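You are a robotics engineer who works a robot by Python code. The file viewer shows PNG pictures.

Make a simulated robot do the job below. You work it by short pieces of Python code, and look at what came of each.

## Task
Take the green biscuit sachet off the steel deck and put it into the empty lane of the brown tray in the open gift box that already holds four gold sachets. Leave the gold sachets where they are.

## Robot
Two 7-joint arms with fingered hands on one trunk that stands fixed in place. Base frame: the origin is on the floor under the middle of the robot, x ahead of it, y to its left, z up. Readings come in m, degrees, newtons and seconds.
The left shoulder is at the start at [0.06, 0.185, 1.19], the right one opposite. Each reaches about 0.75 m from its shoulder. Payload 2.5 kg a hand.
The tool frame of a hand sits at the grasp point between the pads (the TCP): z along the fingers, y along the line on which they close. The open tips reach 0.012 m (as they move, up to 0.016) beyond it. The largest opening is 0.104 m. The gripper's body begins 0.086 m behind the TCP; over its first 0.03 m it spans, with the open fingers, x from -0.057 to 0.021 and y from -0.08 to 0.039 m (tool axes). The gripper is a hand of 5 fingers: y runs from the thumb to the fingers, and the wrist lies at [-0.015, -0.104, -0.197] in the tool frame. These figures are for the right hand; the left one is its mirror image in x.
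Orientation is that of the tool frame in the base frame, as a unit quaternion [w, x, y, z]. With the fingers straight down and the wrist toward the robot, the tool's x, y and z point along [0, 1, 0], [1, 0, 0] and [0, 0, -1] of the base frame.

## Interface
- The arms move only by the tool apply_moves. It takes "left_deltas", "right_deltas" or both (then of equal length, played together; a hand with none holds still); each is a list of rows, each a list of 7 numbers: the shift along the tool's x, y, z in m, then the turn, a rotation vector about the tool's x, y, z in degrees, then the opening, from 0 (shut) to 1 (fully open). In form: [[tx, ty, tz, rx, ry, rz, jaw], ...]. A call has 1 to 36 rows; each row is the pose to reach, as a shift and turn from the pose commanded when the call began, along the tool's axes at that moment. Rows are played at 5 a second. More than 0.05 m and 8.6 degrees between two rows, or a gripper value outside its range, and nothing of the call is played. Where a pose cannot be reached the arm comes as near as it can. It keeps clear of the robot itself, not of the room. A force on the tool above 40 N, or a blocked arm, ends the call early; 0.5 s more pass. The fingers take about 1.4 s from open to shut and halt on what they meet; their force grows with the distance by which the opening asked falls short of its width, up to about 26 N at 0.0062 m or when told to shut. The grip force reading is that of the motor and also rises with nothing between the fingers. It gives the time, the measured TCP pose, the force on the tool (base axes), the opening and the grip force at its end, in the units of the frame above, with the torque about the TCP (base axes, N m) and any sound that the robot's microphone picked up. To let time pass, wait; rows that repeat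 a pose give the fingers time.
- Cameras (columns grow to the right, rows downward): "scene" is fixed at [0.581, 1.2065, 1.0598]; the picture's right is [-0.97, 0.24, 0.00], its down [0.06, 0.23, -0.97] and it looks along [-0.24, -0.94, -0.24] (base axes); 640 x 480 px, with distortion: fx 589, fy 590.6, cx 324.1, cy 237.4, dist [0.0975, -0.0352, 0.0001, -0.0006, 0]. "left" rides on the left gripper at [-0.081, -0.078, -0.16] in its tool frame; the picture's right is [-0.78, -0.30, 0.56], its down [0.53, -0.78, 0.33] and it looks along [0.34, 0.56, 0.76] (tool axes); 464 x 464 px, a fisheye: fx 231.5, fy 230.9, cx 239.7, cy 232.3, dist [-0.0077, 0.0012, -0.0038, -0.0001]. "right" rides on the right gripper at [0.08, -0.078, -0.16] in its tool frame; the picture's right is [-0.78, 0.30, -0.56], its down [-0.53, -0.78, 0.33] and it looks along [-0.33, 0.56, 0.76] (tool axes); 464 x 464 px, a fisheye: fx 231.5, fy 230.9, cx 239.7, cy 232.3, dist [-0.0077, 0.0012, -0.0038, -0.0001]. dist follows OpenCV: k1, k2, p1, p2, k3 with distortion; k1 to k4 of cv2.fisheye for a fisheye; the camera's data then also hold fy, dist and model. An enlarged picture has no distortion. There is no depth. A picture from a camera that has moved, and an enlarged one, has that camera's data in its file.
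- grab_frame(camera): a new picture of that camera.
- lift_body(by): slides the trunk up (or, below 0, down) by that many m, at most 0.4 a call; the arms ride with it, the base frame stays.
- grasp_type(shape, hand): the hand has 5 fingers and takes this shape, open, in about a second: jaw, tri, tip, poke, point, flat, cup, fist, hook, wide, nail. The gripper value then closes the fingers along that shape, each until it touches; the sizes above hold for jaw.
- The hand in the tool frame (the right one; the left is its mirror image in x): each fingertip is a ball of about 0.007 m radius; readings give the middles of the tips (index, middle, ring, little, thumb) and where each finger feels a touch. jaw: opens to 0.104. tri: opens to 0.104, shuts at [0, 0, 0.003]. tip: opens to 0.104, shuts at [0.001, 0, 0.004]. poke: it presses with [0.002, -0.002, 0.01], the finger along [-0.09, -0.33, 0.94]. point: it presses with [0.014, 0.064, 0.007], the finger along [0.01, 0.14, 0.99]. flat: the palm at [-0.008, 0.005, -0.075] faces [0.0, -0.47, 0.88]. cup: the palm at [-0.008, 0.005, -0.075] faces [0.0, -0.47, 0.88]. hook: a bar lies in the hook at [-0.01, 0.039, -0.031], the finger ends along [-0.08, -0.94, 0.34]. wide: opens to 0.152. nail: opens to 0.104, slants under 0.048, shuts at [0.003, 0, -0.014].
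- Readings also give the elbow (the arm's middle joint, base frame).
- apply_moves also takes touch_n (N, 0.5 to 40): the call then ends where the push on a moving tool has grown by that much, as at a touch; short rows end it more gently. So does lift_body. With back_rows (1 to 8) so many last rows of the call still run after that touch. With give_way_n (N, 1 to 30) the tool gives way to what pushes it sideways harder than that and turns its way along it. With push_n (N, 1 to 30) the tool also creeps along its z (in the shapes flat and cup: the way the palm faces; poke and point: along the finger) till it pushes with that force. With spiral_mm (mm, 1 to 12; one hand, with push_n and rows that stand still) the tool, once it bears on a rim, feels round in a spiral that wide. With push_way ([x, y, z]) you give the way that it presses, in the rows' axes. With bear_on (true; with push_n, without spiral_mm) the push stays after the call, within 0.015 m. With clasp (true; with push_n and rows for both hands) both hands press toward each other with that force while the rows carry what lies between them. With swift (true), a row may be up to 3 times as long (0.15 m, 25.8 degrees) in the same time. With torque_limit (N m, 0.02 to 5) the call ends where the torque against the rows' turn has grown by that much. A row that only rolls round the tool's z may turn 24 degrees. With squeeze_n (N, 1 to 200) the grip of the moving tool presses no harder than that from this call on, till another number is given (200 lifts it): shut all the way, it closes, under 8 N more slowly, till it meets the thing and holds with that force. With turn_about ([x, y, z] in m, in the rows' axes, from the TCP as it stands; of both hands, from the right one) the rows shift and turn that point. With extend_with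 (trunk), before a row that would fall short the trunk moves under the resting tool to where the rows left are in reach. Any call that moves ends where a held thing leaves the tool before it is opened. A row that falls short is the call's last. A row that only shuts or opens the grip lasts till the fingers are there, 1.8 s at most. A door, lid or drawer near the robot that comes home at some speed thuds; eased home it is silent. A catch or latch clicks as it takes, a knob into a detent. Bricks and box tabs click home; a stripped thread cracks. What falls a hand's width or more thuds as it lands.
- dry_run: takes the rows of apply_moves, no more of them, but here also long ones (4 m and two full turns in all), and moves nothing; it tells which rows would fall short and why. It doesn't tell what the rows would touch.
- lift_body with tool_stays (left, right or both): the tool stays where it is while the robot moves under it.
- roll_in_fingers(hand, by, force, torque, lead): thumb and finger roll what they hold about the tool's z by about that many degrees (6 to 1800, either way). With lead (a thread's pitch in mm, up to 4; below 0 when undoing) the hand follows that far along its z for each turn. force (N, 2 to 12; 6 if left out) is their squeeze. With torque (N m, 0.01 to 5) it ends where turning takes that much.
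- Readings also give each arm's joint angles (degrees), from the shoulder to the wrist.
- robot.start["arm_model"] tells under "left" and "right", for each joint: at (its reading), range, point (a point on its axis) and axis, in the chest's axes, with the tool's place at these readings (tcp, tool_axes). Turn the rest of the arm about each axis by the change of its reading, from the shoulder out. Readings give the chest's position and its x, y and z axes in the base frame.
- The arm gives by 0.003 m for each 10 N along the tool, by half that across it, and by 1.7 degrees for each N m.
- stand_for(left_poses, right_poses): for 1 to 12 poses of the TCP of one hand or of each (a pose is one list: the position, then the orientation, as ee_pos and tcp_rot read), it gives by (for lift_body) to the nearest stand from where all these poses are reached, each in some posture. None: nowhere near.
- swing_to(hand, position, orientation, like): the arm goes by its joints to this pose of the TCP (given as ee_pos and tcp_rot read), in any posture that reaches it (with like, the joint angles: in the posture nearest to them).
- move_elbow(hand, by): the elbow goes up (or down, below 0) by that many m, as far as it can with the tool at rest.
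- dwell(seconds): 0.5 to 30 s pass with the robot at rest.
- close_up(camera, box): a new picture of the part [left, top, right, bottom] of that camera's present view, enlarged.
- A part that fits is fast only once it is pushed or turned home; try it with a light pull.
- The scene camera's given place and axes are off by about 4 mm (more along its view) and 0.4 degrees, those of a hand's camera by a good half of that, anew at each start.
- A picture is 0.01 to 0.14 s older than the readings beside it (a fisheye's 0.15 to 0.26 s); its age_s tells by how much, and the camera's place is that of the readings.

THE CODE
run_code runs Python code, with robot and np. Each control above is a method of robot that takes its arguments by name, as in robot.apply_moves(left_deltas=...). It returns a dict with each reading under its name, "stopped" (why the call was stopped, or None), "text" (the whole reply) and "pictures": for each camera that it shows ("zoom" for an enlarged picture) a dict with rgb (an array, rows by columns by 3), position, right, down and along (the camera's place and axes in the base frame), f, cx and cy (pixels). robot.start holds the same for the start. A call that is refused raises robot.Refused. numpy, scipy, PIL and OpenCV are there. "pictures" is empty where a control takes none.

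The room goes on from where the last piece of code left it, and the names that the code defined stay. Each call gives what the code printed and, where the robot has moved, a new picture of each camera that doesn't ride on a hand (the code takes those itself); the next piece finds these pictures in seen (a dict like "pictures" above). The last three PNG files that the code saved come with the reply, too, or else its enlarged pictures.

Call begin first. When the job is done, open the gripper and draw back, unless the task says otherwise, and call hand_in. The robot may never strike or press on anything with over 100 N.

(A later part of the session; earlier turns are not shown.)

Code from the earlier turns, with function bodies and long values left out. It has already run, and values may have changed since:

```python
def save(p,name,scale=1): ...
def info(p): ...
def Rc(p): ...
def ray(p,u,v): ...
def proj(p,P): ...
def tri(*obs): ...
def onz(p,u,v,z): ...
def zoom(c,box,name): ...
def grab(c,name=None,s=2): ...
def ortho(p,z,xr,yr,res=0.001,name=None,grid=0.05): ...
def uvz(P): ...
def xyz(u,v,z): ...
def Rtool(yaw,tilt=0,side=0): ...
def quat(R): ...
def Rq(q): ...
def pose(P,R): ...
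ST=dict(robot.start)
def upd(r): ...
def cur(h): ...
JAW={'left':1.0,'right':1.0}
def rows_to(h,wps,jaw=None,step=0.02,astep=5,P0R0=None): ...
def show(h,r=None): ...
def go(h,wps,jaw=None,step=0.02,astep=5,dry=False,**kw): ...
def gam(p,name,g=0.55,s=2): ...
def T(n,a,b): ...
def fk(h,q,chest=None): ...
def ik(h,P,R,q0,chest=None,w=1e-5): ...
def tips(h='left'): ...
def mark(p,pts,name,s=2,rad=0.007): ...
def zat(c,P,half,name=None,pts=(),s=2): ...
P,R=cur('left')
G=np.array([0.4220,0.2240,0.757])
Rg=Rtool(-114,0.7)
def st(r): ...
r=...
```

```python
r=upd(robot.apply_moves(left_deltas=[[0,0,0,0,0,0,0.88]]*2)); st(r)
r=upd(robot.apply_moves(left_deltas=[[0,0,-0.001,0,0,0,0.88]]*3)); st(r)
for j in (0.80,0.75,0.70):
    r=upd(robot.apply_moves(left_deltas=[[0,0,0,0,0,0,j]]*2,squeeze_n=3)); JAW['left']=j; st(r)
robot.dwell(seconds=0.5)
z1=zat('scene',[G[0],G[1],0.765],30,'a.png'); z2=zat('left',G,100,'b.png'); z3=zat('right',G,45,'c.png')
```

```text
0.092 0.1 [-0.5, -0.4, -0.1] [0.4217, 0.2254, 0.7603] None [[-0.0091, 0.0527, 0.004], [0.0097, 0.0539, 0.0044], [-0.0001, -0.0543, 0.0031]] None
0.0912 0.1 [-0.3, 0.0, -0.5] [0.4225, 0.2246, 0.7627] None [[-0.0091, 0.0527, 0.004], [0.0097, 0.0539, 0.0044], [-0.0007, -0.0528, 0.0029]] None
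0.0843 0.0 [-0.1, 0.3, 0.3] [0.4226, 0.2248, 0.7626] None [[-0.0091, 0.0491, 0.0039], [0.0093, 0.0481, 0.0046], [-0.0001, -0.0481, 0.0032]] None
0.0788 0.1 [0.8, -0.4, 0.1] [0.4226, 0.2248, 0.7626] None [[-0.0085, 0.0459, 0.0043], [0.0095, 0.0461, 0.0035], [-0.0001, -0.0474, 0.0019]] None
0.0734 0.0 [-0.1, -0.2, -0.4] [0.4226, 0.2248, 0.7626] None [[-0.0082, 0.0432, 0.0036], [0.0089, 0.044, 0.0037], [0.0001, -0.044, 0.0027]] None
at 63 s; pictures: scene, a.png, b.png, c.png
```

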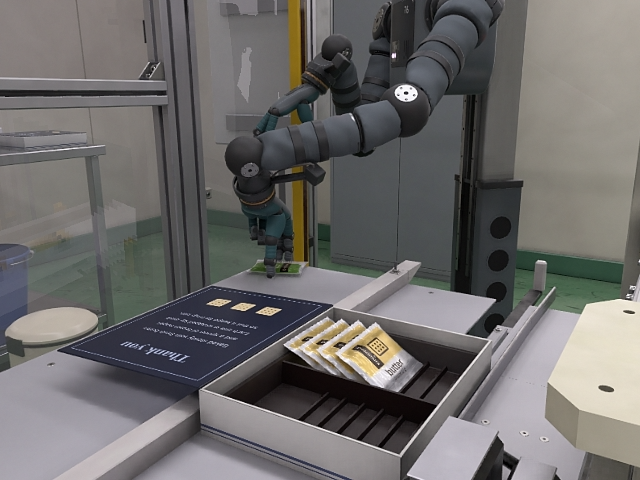

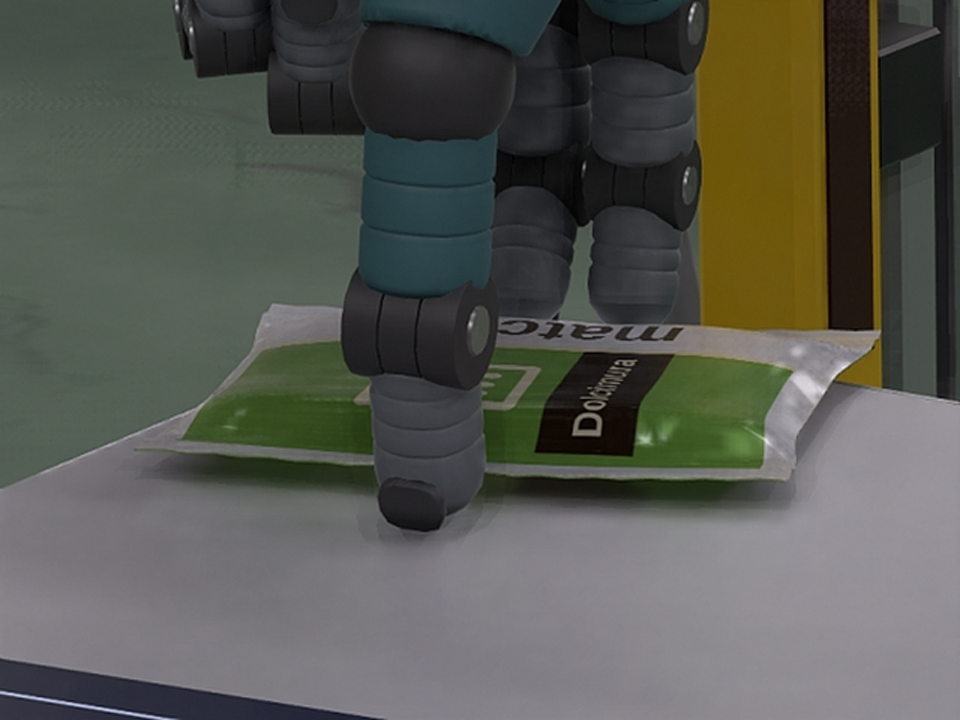

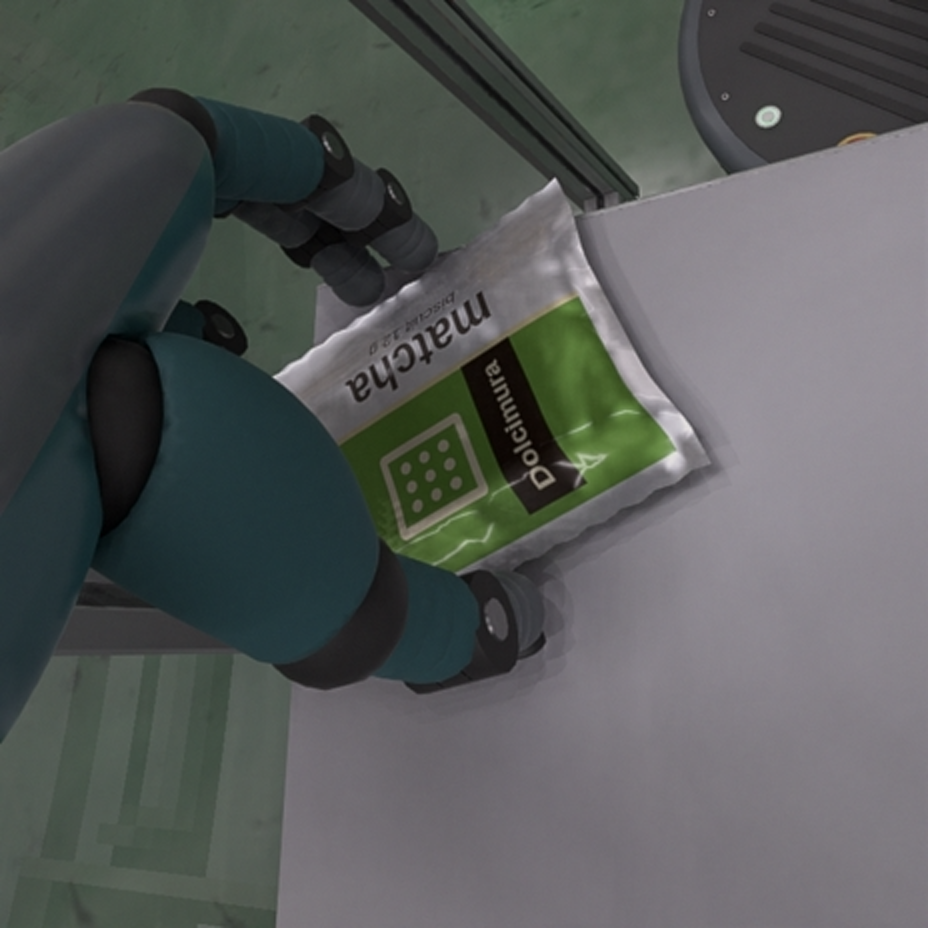

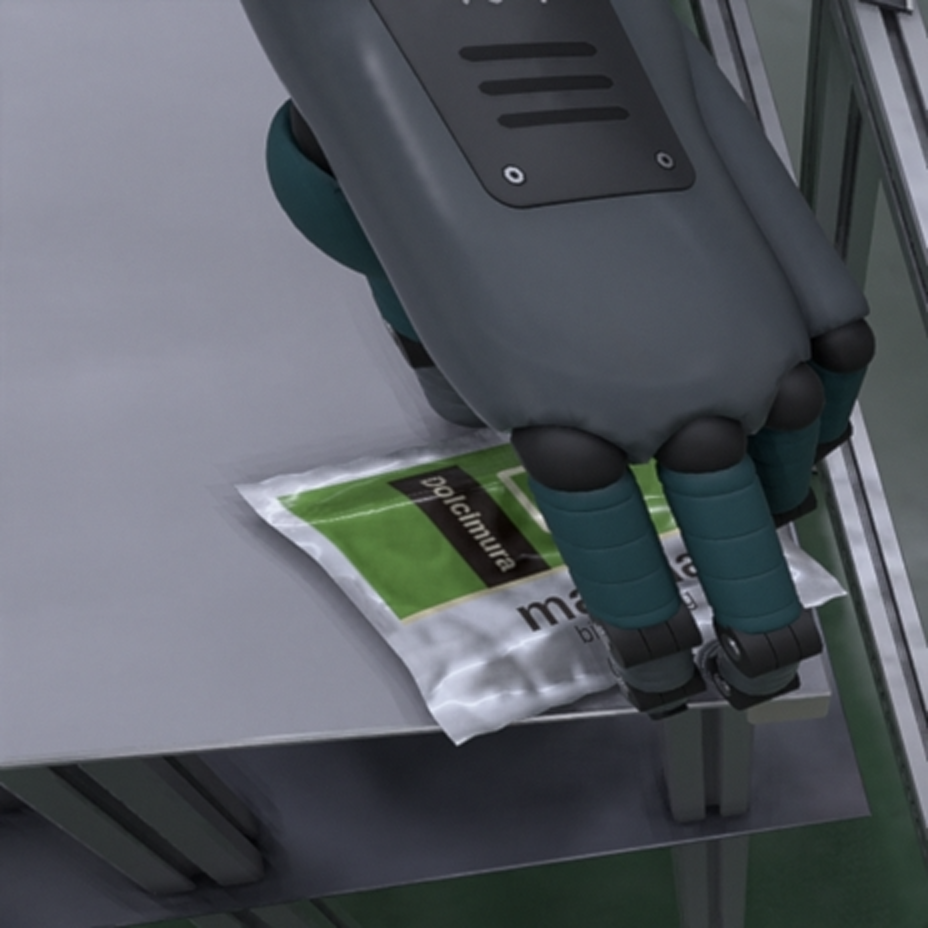

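```python
r=upd(robot.apply_moves(left_deltas=[[0,0,0,0,0,0,0.665]]*2,squeeze_n=3)); JAW['left']=0.665; st(r)
r=upd(robot.dwell(seconds=0.5)); st(r)
z1=zat('scene',[G[0],G[1],0.765],30,'a.png'); z2=zat('left',G,100,'b.png'); z3=zat('right',G,45,'c.png')
```

```text
0.0674 0.9 [-0.1, 0.0, 1.1] [0.4226, 0.2247, 0.763] [[-0.0085, 0.0371, 0.0079], [0.0094, 0.0375, 0.0082], None, None, [0.0001, -0.0361, 0.0078]] [[-0.0083, 0.0411, 0.0037], [0.0088, 0.0417, 0.005], [-0.0002, -0.0423, 0.0036]] None
0.0673 0.9 [0.1, -0.5, 0.3] [0.4226, 0.2247, 0.7629] [[-0.0091, 0.0372, 0.0076], [0.0097, 0.0356, 0.0071], None, None, [-0.0002, -0.0359, 0.0078]] [[-0.0083, 0.0411, 0.0037], [0.0095, 0.041, 0.0043], [-0.0002, -0.0423, 0.0036]] None
at 65 s; pictures: scene, a.png, b.png, c.png
```

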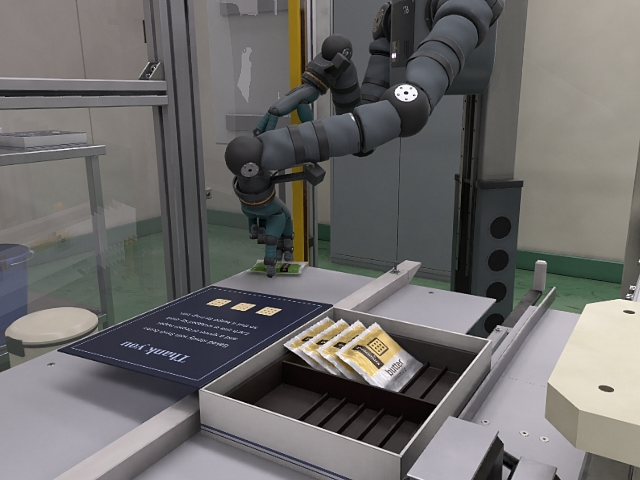

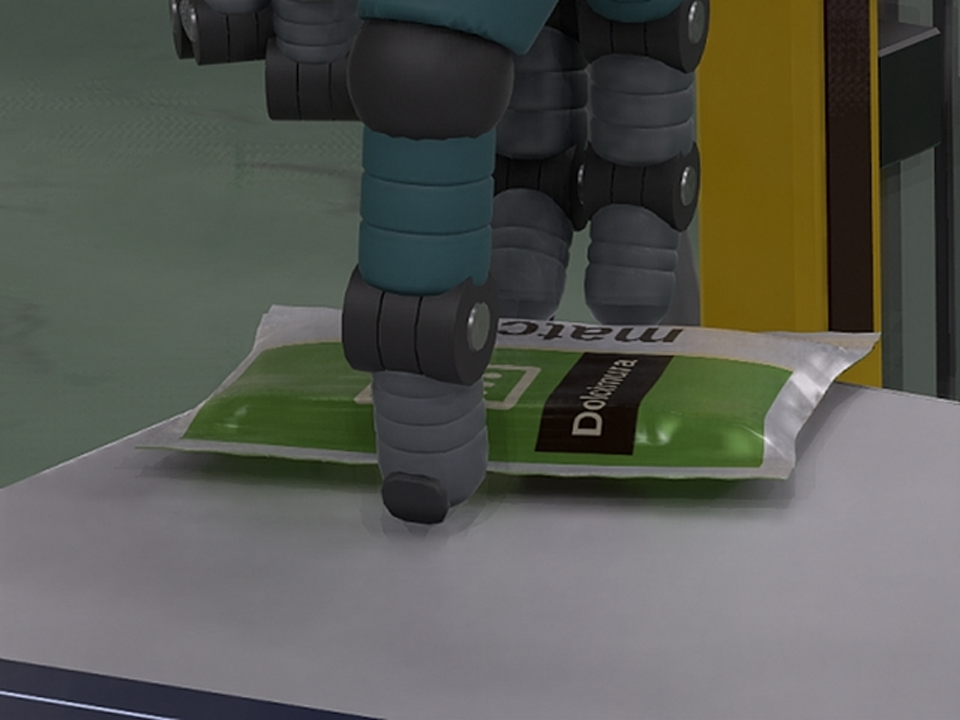

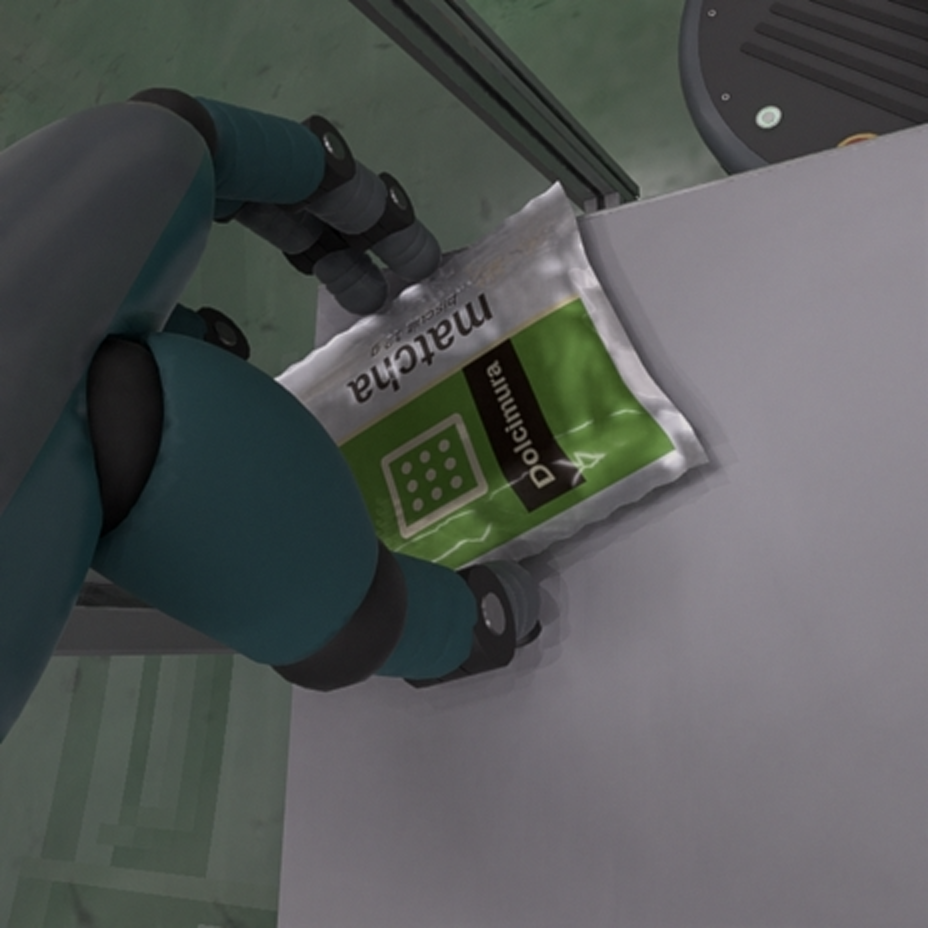

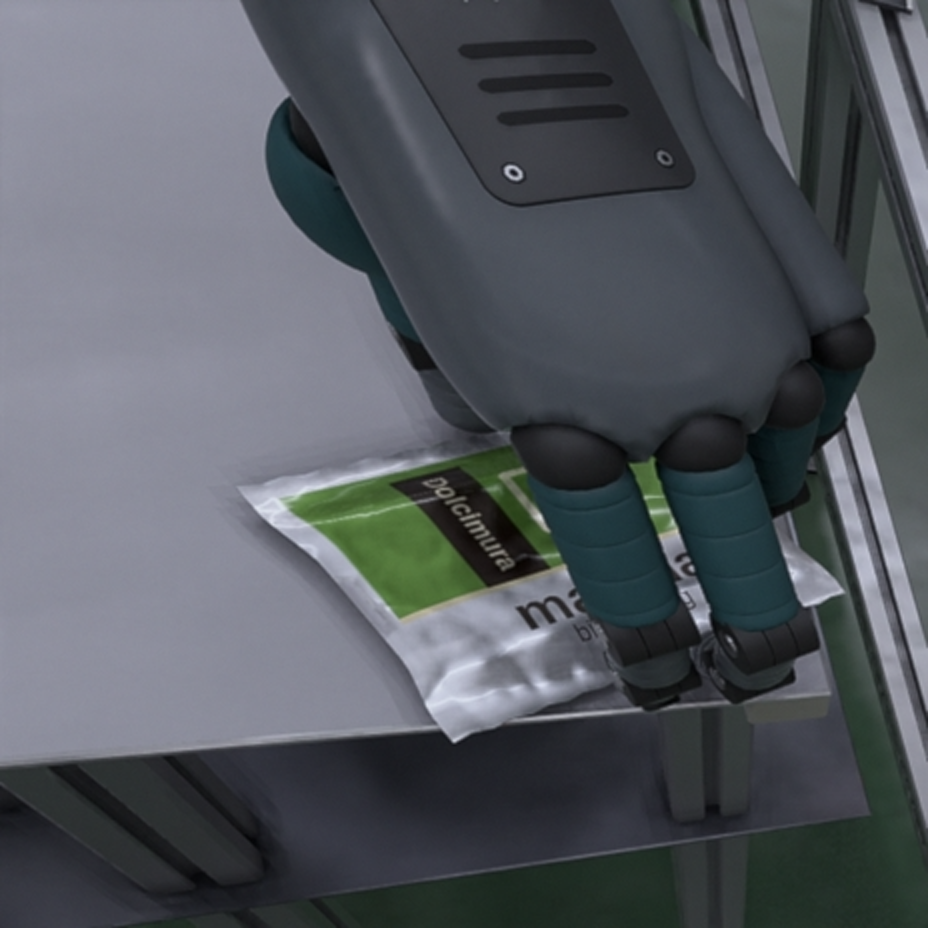

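```python
def rel(dP=(0,0,0),drot=(0,0,0),n=1,jaw=None,hold=1,h='left',**kw):
    P,R=cur(h); j=JAW[h] if jaw is None else jaw
    t=R.T@np.array(dP,float); w=R.T@np.array(drot,float)
    rows=[[*map(float,t*i/n),*map(float,w*i/n),float(j)] for i in range(1,n+1)]
    rows+= [rows[-1]]*hold
    r=upd(robot.apply_moves(**{h+'_deltas':rows},**kw)); JAW[h]=j
    return r
def yawtilt():
    P,R=cur('left'); return np.round([np.degrees(np.arctan2(R[1,1],R[0,1])),np.degrees(np.arcsin(R[2,1])),np.degrees(np.arcsin(R[2,0]))],1)
for k in range(2):
    r=rel(drot=(0,0,19),n=10); st(r); print(yawtilt(),ST['left_joint angles'],ST['left_elbow'])
    if r['stopped']: break
robot.dwell(seconds=0.5)
z1=zat('scene',[G[0],G[1],0.765],30,'a.png'); z2=zat('left',G,100,'b.png'); z3=zat('right',G,45,'c.png')
```

```text
0.0661 0.6 [-0.4, -0.2, 2.0] [0.4215, 0.2237, 0.7631] [[-0.0093, 0.0365, 0.008], [0.0091, 0.0354, 0.0079], None, None, [0.0001, -0.0372, 0.0067]] [[-0.0092, 0.0404, 0.0038], [0.0095, 0.041, 0.0043], [-0.0002, -0.0423, 0.0036]] None
[-95.    0.7  -0.1] [31.8, 36.2, -30.3, 62.6, 82.8, -83.7, -94.7] [0.1919, 0.3367, 1.0074]
0.0661 1.1 [0.6, 0.0, 0.4] [0.4211, 0.2243, 0.7641] [None, None, None, None, [0.0002, -0.0354, 0.0067]] [[-0.0092, 0.0404, 0.0038], [0.0095, 0.041, 0.0043], [-0.0002, -0.0423, 0.0036]] None
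[-76.2   1.   -0.2] [22.0, 39.9, -24.6, 74.6, 81.3, -72.3, -76.1] [0.1534, 0.3522, 1.0002]
at 70 s; pictures: scene, a.png, b.png, c.png
```

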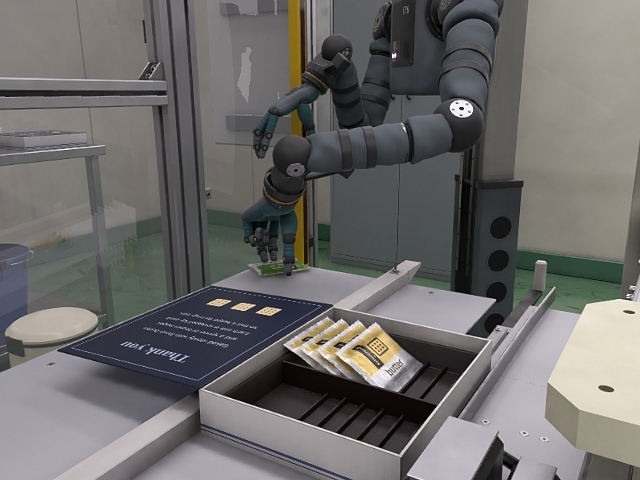

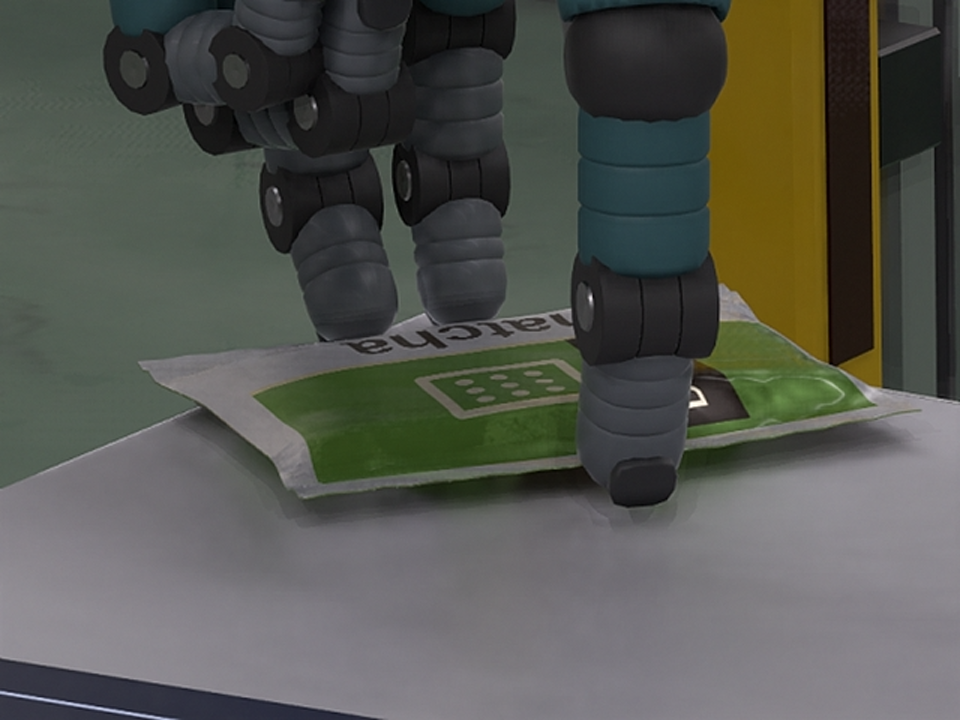

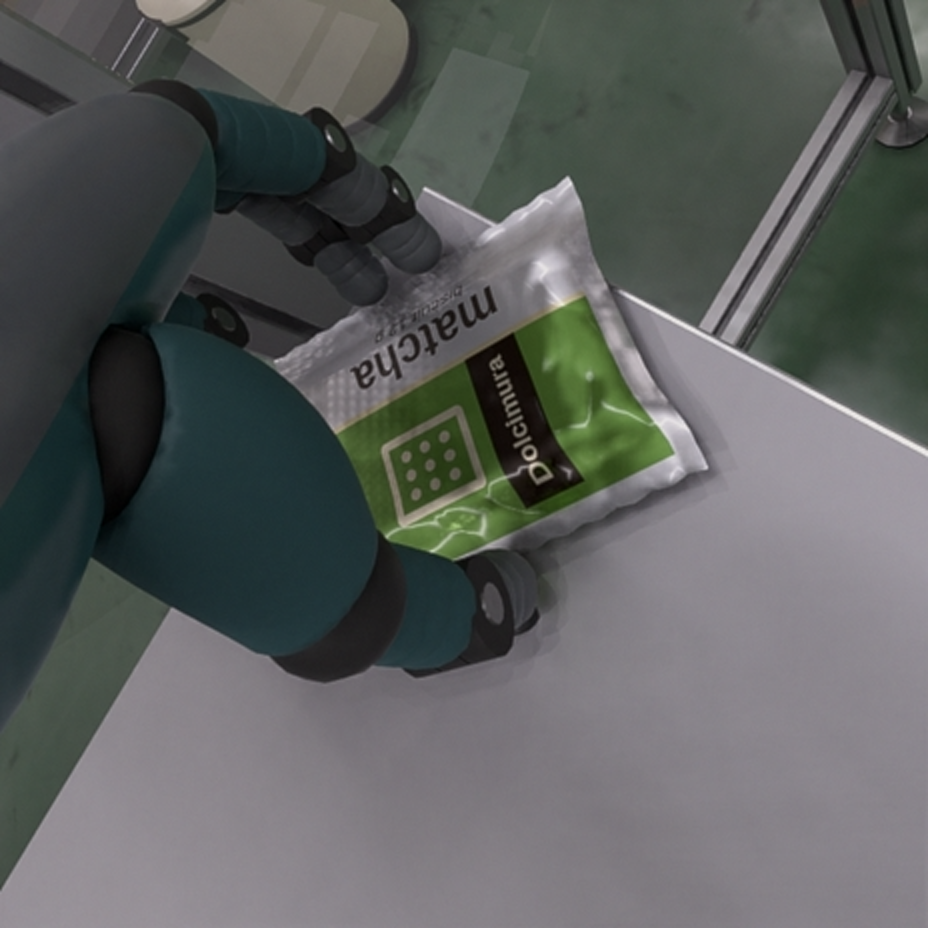

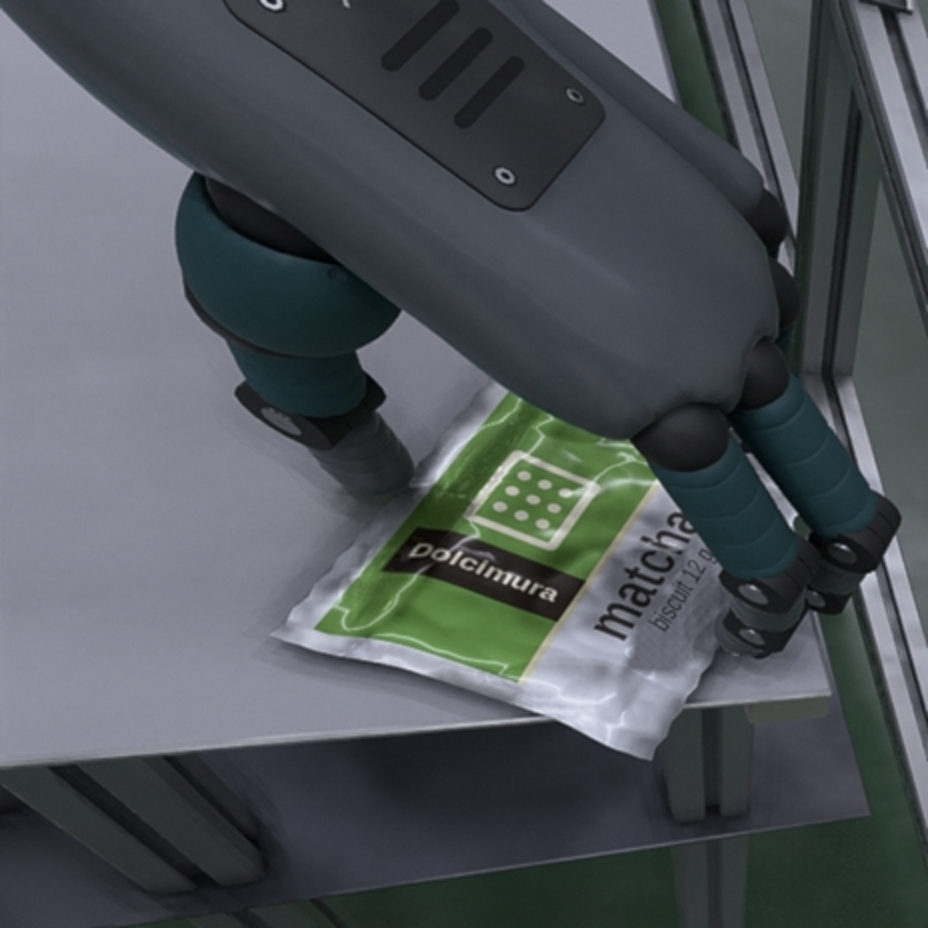

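```python
r=rel(jaw=0.79); st(r)
P,R=cur('left')
r=rel(dP=(0,0,-0.0016),drot=R[:,0]*0.5,n=3,hold=2); st(r); print(yawtilt())
r=rel(jaw=0.72); st(r)
r=rel(jaw=0.665); st(r)
r=rel(drot=(0,0,19),n=10); st(r); print(yawtilt(),ST['left_joint angles'],ST['left_elbow'])
robot.dwell(seconds=0.5)
z1=zat('scene',[G[0],G[1],0.765],30,'a.png'); z2=zat('left',G,100,'b.png'); z3=zat('right',G,45,'c.png')
```

```text
0.082 0.0 [0.3, 0.1, 1.3] [0.421, 0.2241, 0.764] None [[-0.0096, 0.048, 0.0045], [0.0083, 0.0484, 0.0043], [-0.0004, -0.0494, 0.0021]] None
0.082 0.0 [-0.5, 0.1, 2.5] [0.4218, 0.2238, 0.7611] [None, [0.0102, 0.0482, 0.0125], None, None, None] [[-0.0096, 0.048, 0.0045], [0.0083, 0.0484, 0.0043], [-0.0004, -0.0494, 0.0021]] None
[-76.3   0.7   0. ]
0.0793 2.5 [-0.1, 1.8, 3.0] [0.4218, 0.2238, 0.7614] [None, [0.0124, 0.0479, 0.0118], None, None, [-0.0045, -0.0494, 0.0112]] [[-0.0089, 0.0447, 0.0039], [0.0093, 0.0458, 0.0039], [0.0007, -0.0445, 0.0031]] None
0.0739 3.1 [-0.4, 0.2, 2.0] [0.4218, 0.2239, 0.7614] [[-0.0088, 0.0367, 0.0064], [0.0114, 0.0407, 0.0097], None, None, [-0.0027, -0.0463, 0.0097]] [[-0.0091, 0.0436, 0.004], [0.0096, 0.0438, 0.0041], [-0.0003, -0.0429, 0.0027]] None
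0.0678 0.1 [-0.3, -0.4, 0.0] [0.4222, 0.224, 0.7609] [None, [0.0099, 0.0371, 0.0073], None, None, [0.0002, -0.0359, 0.0057]] [[-0.009, 0.0406, 0.0046], [0.0089, 0.0421, 0.0045], [0.0002, -0.0419, 0.0029]] None
[-57.2   0.4  -0.1] [13.1, 41.9, -20.8, 85.5, 73.2, -60.6, -54.0] [0.1258, 0.362, 0.9968]
at 77 s; pictures: scene, a.png, b.png, c.png
```

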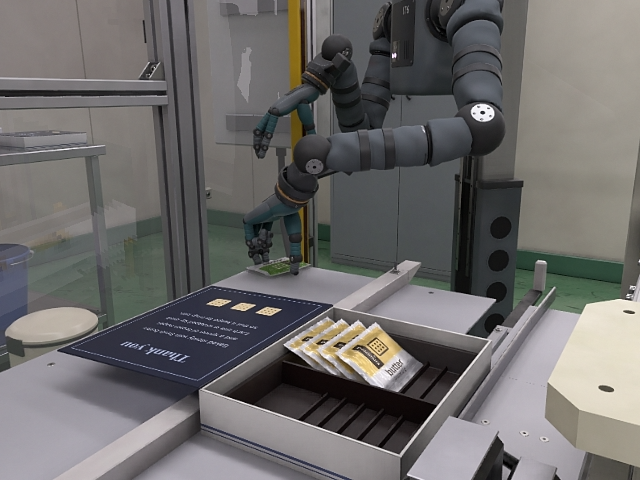

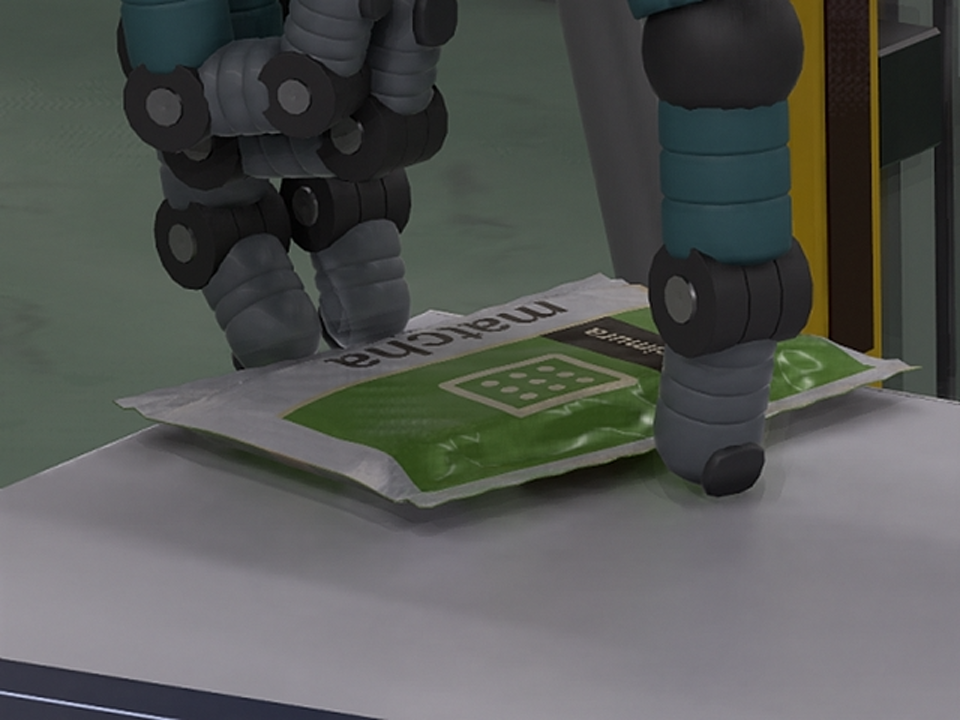

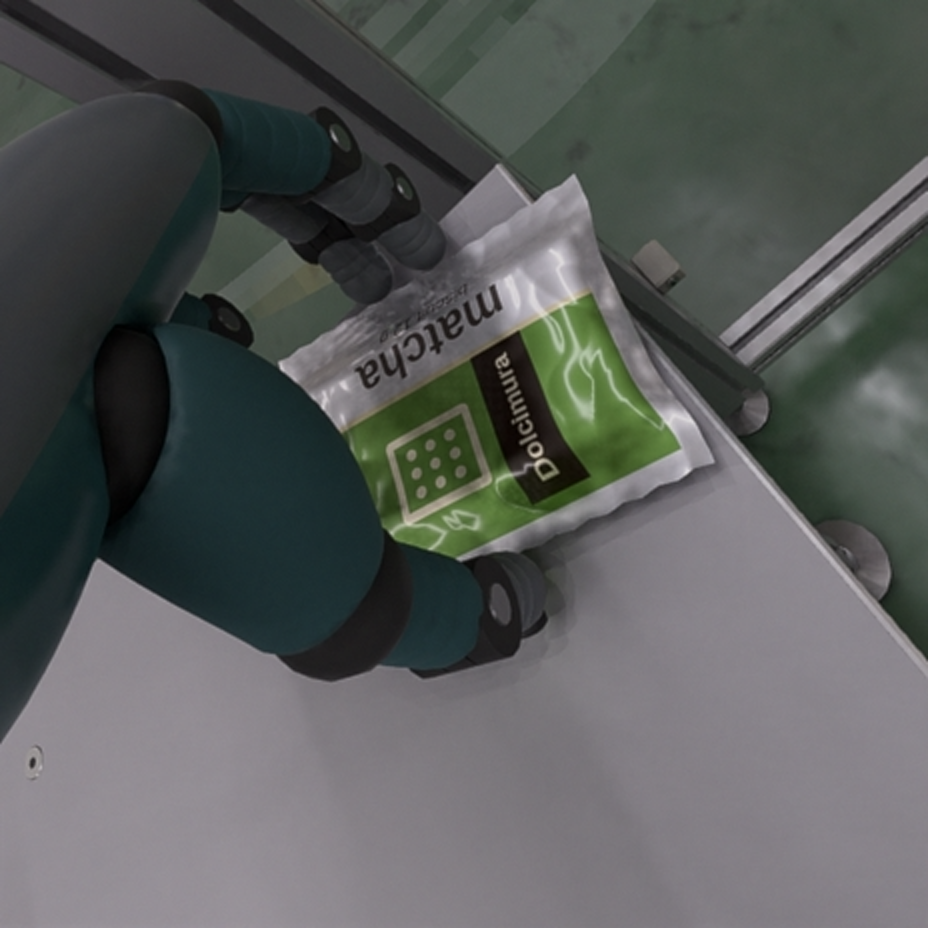

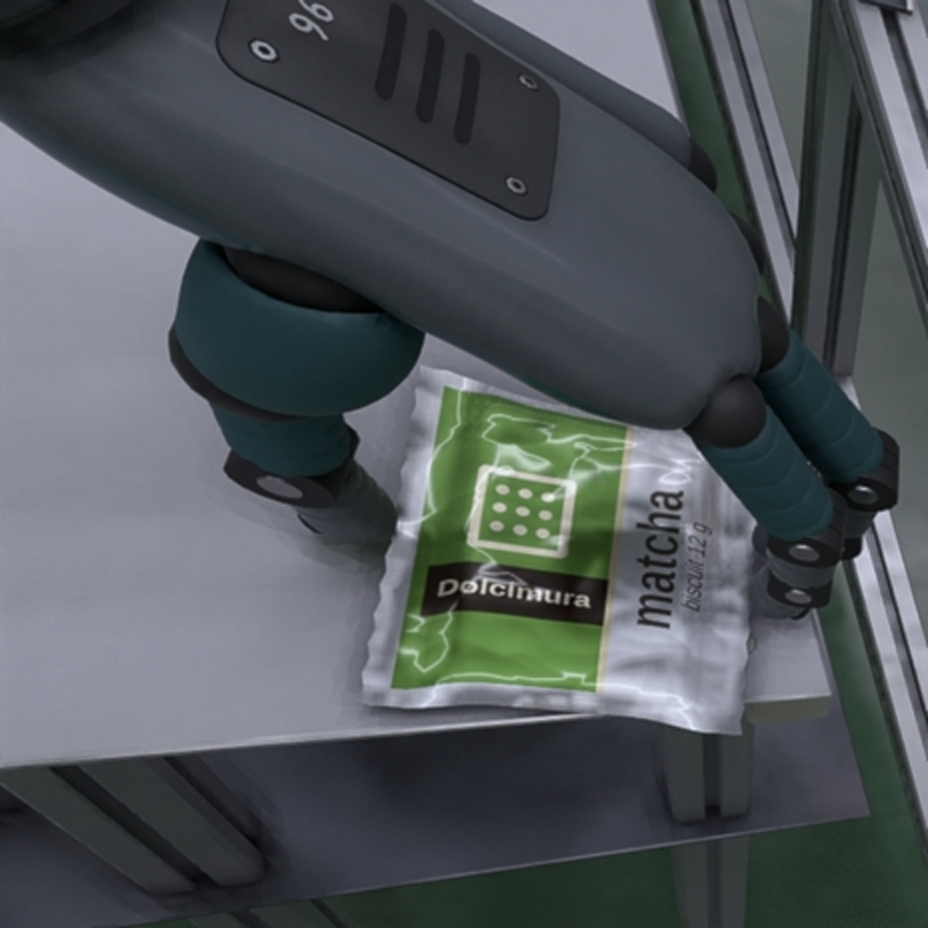

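```python
for k in range(3):
    dz=float(np.clip(0.7616-ST['left_ee_pos'][2],-0.0007,0.0007))
    r=rel(dP=(0,0,dz),drot=(0,0,19),n=10); st(r); print(yawtilt(),ST['left_joint angles'],ST['left_elbow'])
    if r['stopped'] or r.get('left_touch') is None: break
robot.dwell(seconds=0.5)
z1=zat('scene',[G[0],G[1],0.765],30,'a.png'); z2=zat('left',G,100,'b.png'); z3=zat('right',G,45,'c.png')
```

```text
0.0667 0.5 [-0.5, 0.5, 2.2] [0.4218, 0.2239, 0.7614] [[-0.0093, 0.0356, 0.0077], [0.0095, 0.0355, 0.0065], None, None, [-0.0002, -0.0357, 0.0051]] [[-0.0091, 0.0404, 0.0042], [0.0087, 0.0419, 0.0046], [0.0002, -0.0419, 0.0029]] None
[-38.    0.7   0.1] [4.9, 41.2, -17.0, 95.3, 56.9, -53.0, -27.6] [0.0958, 0.3575, 0.9834]
0.0659 0.5 [0.5, -0.8, 1.0] [0.4206, 0.2248, 0.7622] [[-0.0092, 0.0356, 0.0071], [0.0086, 0.0361, 0.0064], None, None, [-0.0002, -0.0356, 0.0074]] [[-0.0091, 0.0404, 0.0042], [0.0087, 0.0419, 0.0046], [0.0002, -0.0419, 0.0029]] None
[-19.2   0.5   0.2] [-0.9, 34.9, -12.3, 102.4, 35.2, -54.8, -2.7] [0.0772, 0.3369, 0.965]
0.0659 0.6 [0.0, 0.0, 2.1] [0.4209, 0.2243, 0.762] [[-0.0079, 0.0358, 0.0073], [0.0091, 0.0363, 0.0073], None, None, [-0.0004, -0.0362, 0.006]] [[-0.0091, 0.0404, 0.0042], [0.0087, 0.0419, 0.0046], [0.0002, -0.0419, 0.0029]] None
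[ 0.2  0.6 -0. ] [-3.7, 24.3, -8.6, 106.6, 13.4, -61.6, 16.4] [0.0631, 0.2932, 0.9409]
at 85 s; pictures: scene, a.png, b.png, c.png
```

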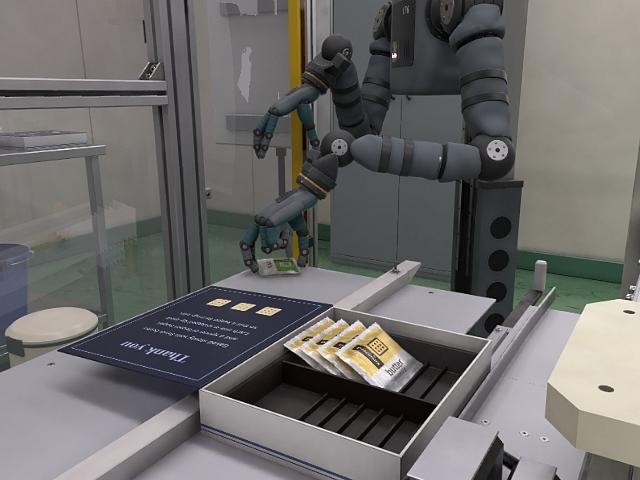

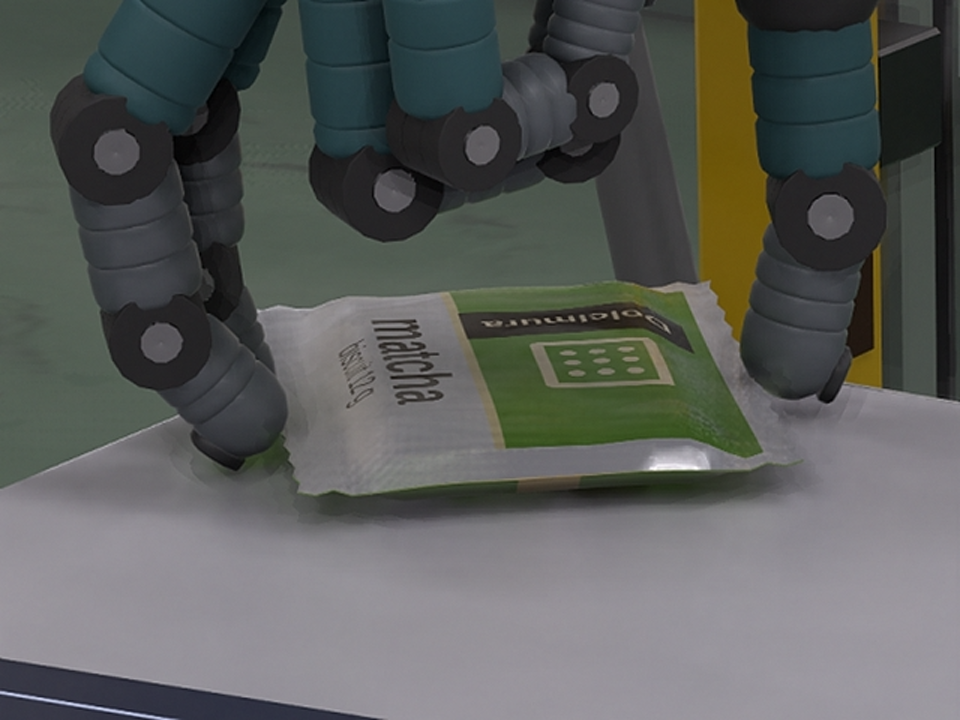

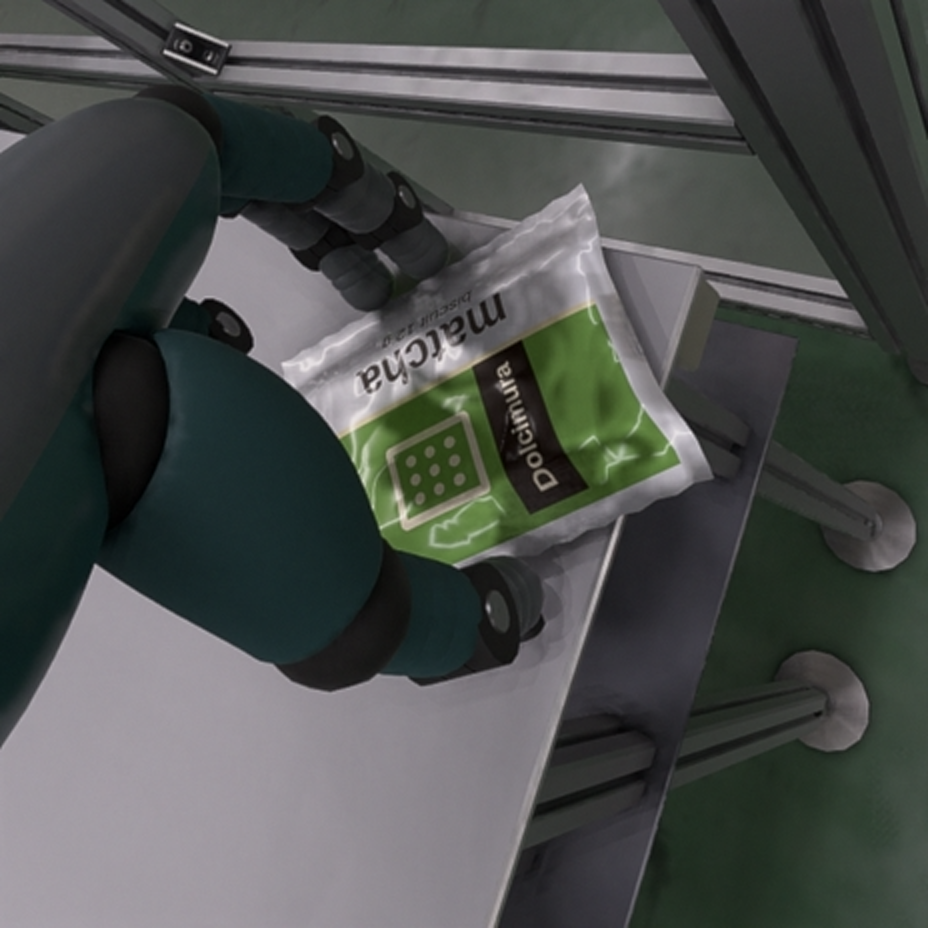

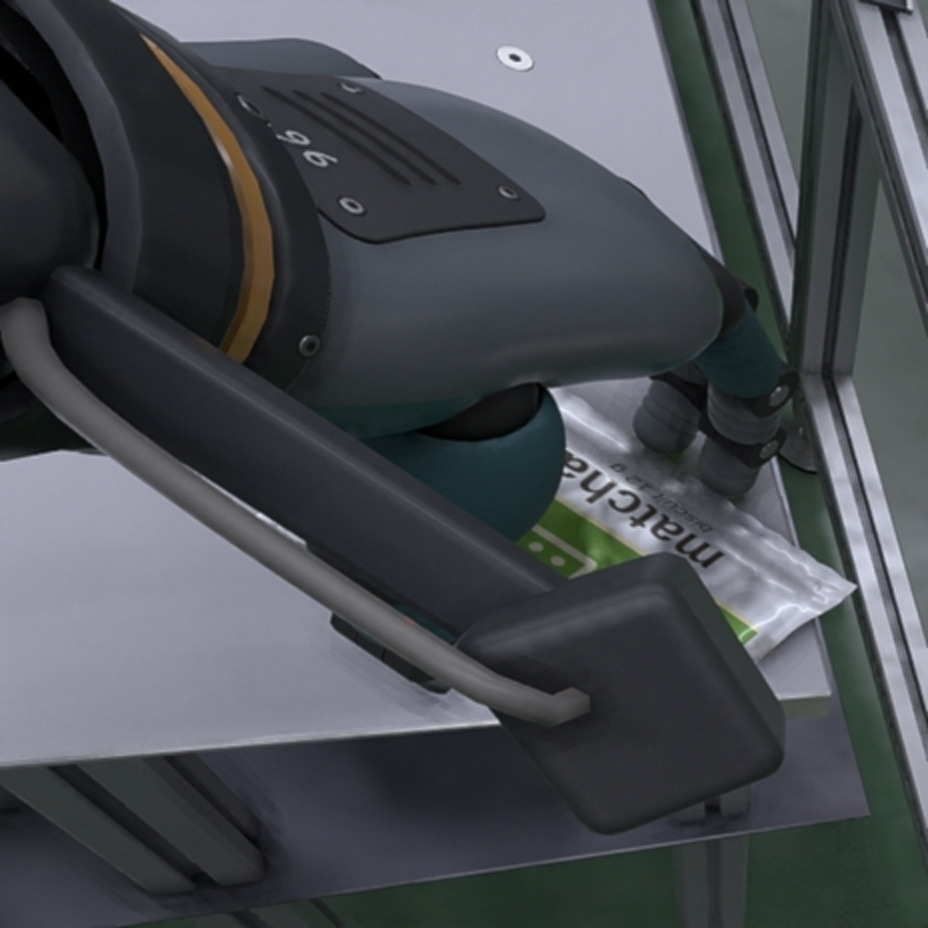

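```python
for a in [(698,266),(600,560),(500,925),(425,210),(603,248)]:
    P=onz(z2,a[0]/2,a[1]/2,0.75); print(a,P,uvz(P))
sc=np.array([onz(z2,a[0]/2,a[1]/2,0.757) for a in [(282,364),(583,184),(713,476)]]); print(sc,(sc[0]+sc[2])/2)
print(tips()); print(ST['left_ee_pos'])
```

```text
(698, 266) [0.4246 0.1622 0.75  ] [ 0.4149 -0.1855  0.75  ]
(600, 560) [0.3799 0.208  0.75  ] [ 0.4157 -0.1216  0.75  ]
(500, 925) [0.3296 0.2539 0.75  ] [ 0.4126 -0.0535  0.75  ]
(425, 210) [0.4801 0.2168 0.75  ] [ 0.4928 -0.1862  0.75  ]
(603, 248) [0.4406 0.1785 0.75  ] [ 0.4378 -0.1853  0.75  ]
[[0.4592 0.2694 0.757 ]
 [0.4538 0.1743 0.757 ]
 [0.383  0.1783 0.757 ]] [0.4211  0.22385 0.757  ]
[[0.46137052 0.21531439 0.75825754]
 [0.46282459 0.23311856 0.75787426]
 [0.41289104 0.24947835 0.81831339]
 [0.41217963 0.26047649 0.82540597]
 [0.3790351  0.22438152 0.75862608]]
[0.4209, 0.2243, 0.762]
at 85 s; pictures: none, as the robot has not moved
```

```python
r=rel(dP=(0.005,-0.016,-0.0003),n=10); st(r)
if not r['stopped'] and r.get('left_touch') is not None:
    r=rel(dP=(0.003,-0.012,0),n=10); st(r)
robot.dwell(seconds=0.5)
G=np.array([0.429,0.196,0.757])
z1=zat('scene',[G[0],G[1],0.765],30,'a.png'); z2=zat('left',G,100,'b.png'); z3=zat('right',G,45,'c.png')
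```

```text
0.0659 0.2 [0.2, 0.6, 1.7] [0.4271, 0.2075, 0.7631] [[-0.0091, 0.0339, 0.0072], [0.0112, 0.0385, 0.0093], None, None, [0.0002, -0.036, 0.006]] [[-0.0091, 0.0404, 0.0042], [0.0087, 0.0419, 0.0046], [0.0002, -0.0419, 0.0029]] None
0.0659 0.9 [0.0, 1.4, 2.3] [0.4297, 0.1965, 0.7622] [[-0.0089, 0.0343, 0.0073], [0.0115, 0.0377, 0.0103], None, None, [0.0007, -0.0357, 0.0058]] [[-0.0091, 0.0404, 0.0042], [0.0087, 0.0419, 0.0046], [0.0002, -0.0419, 0.0029]] None
at 90 s; pictures: scene, a.png, b.png, c.png
```

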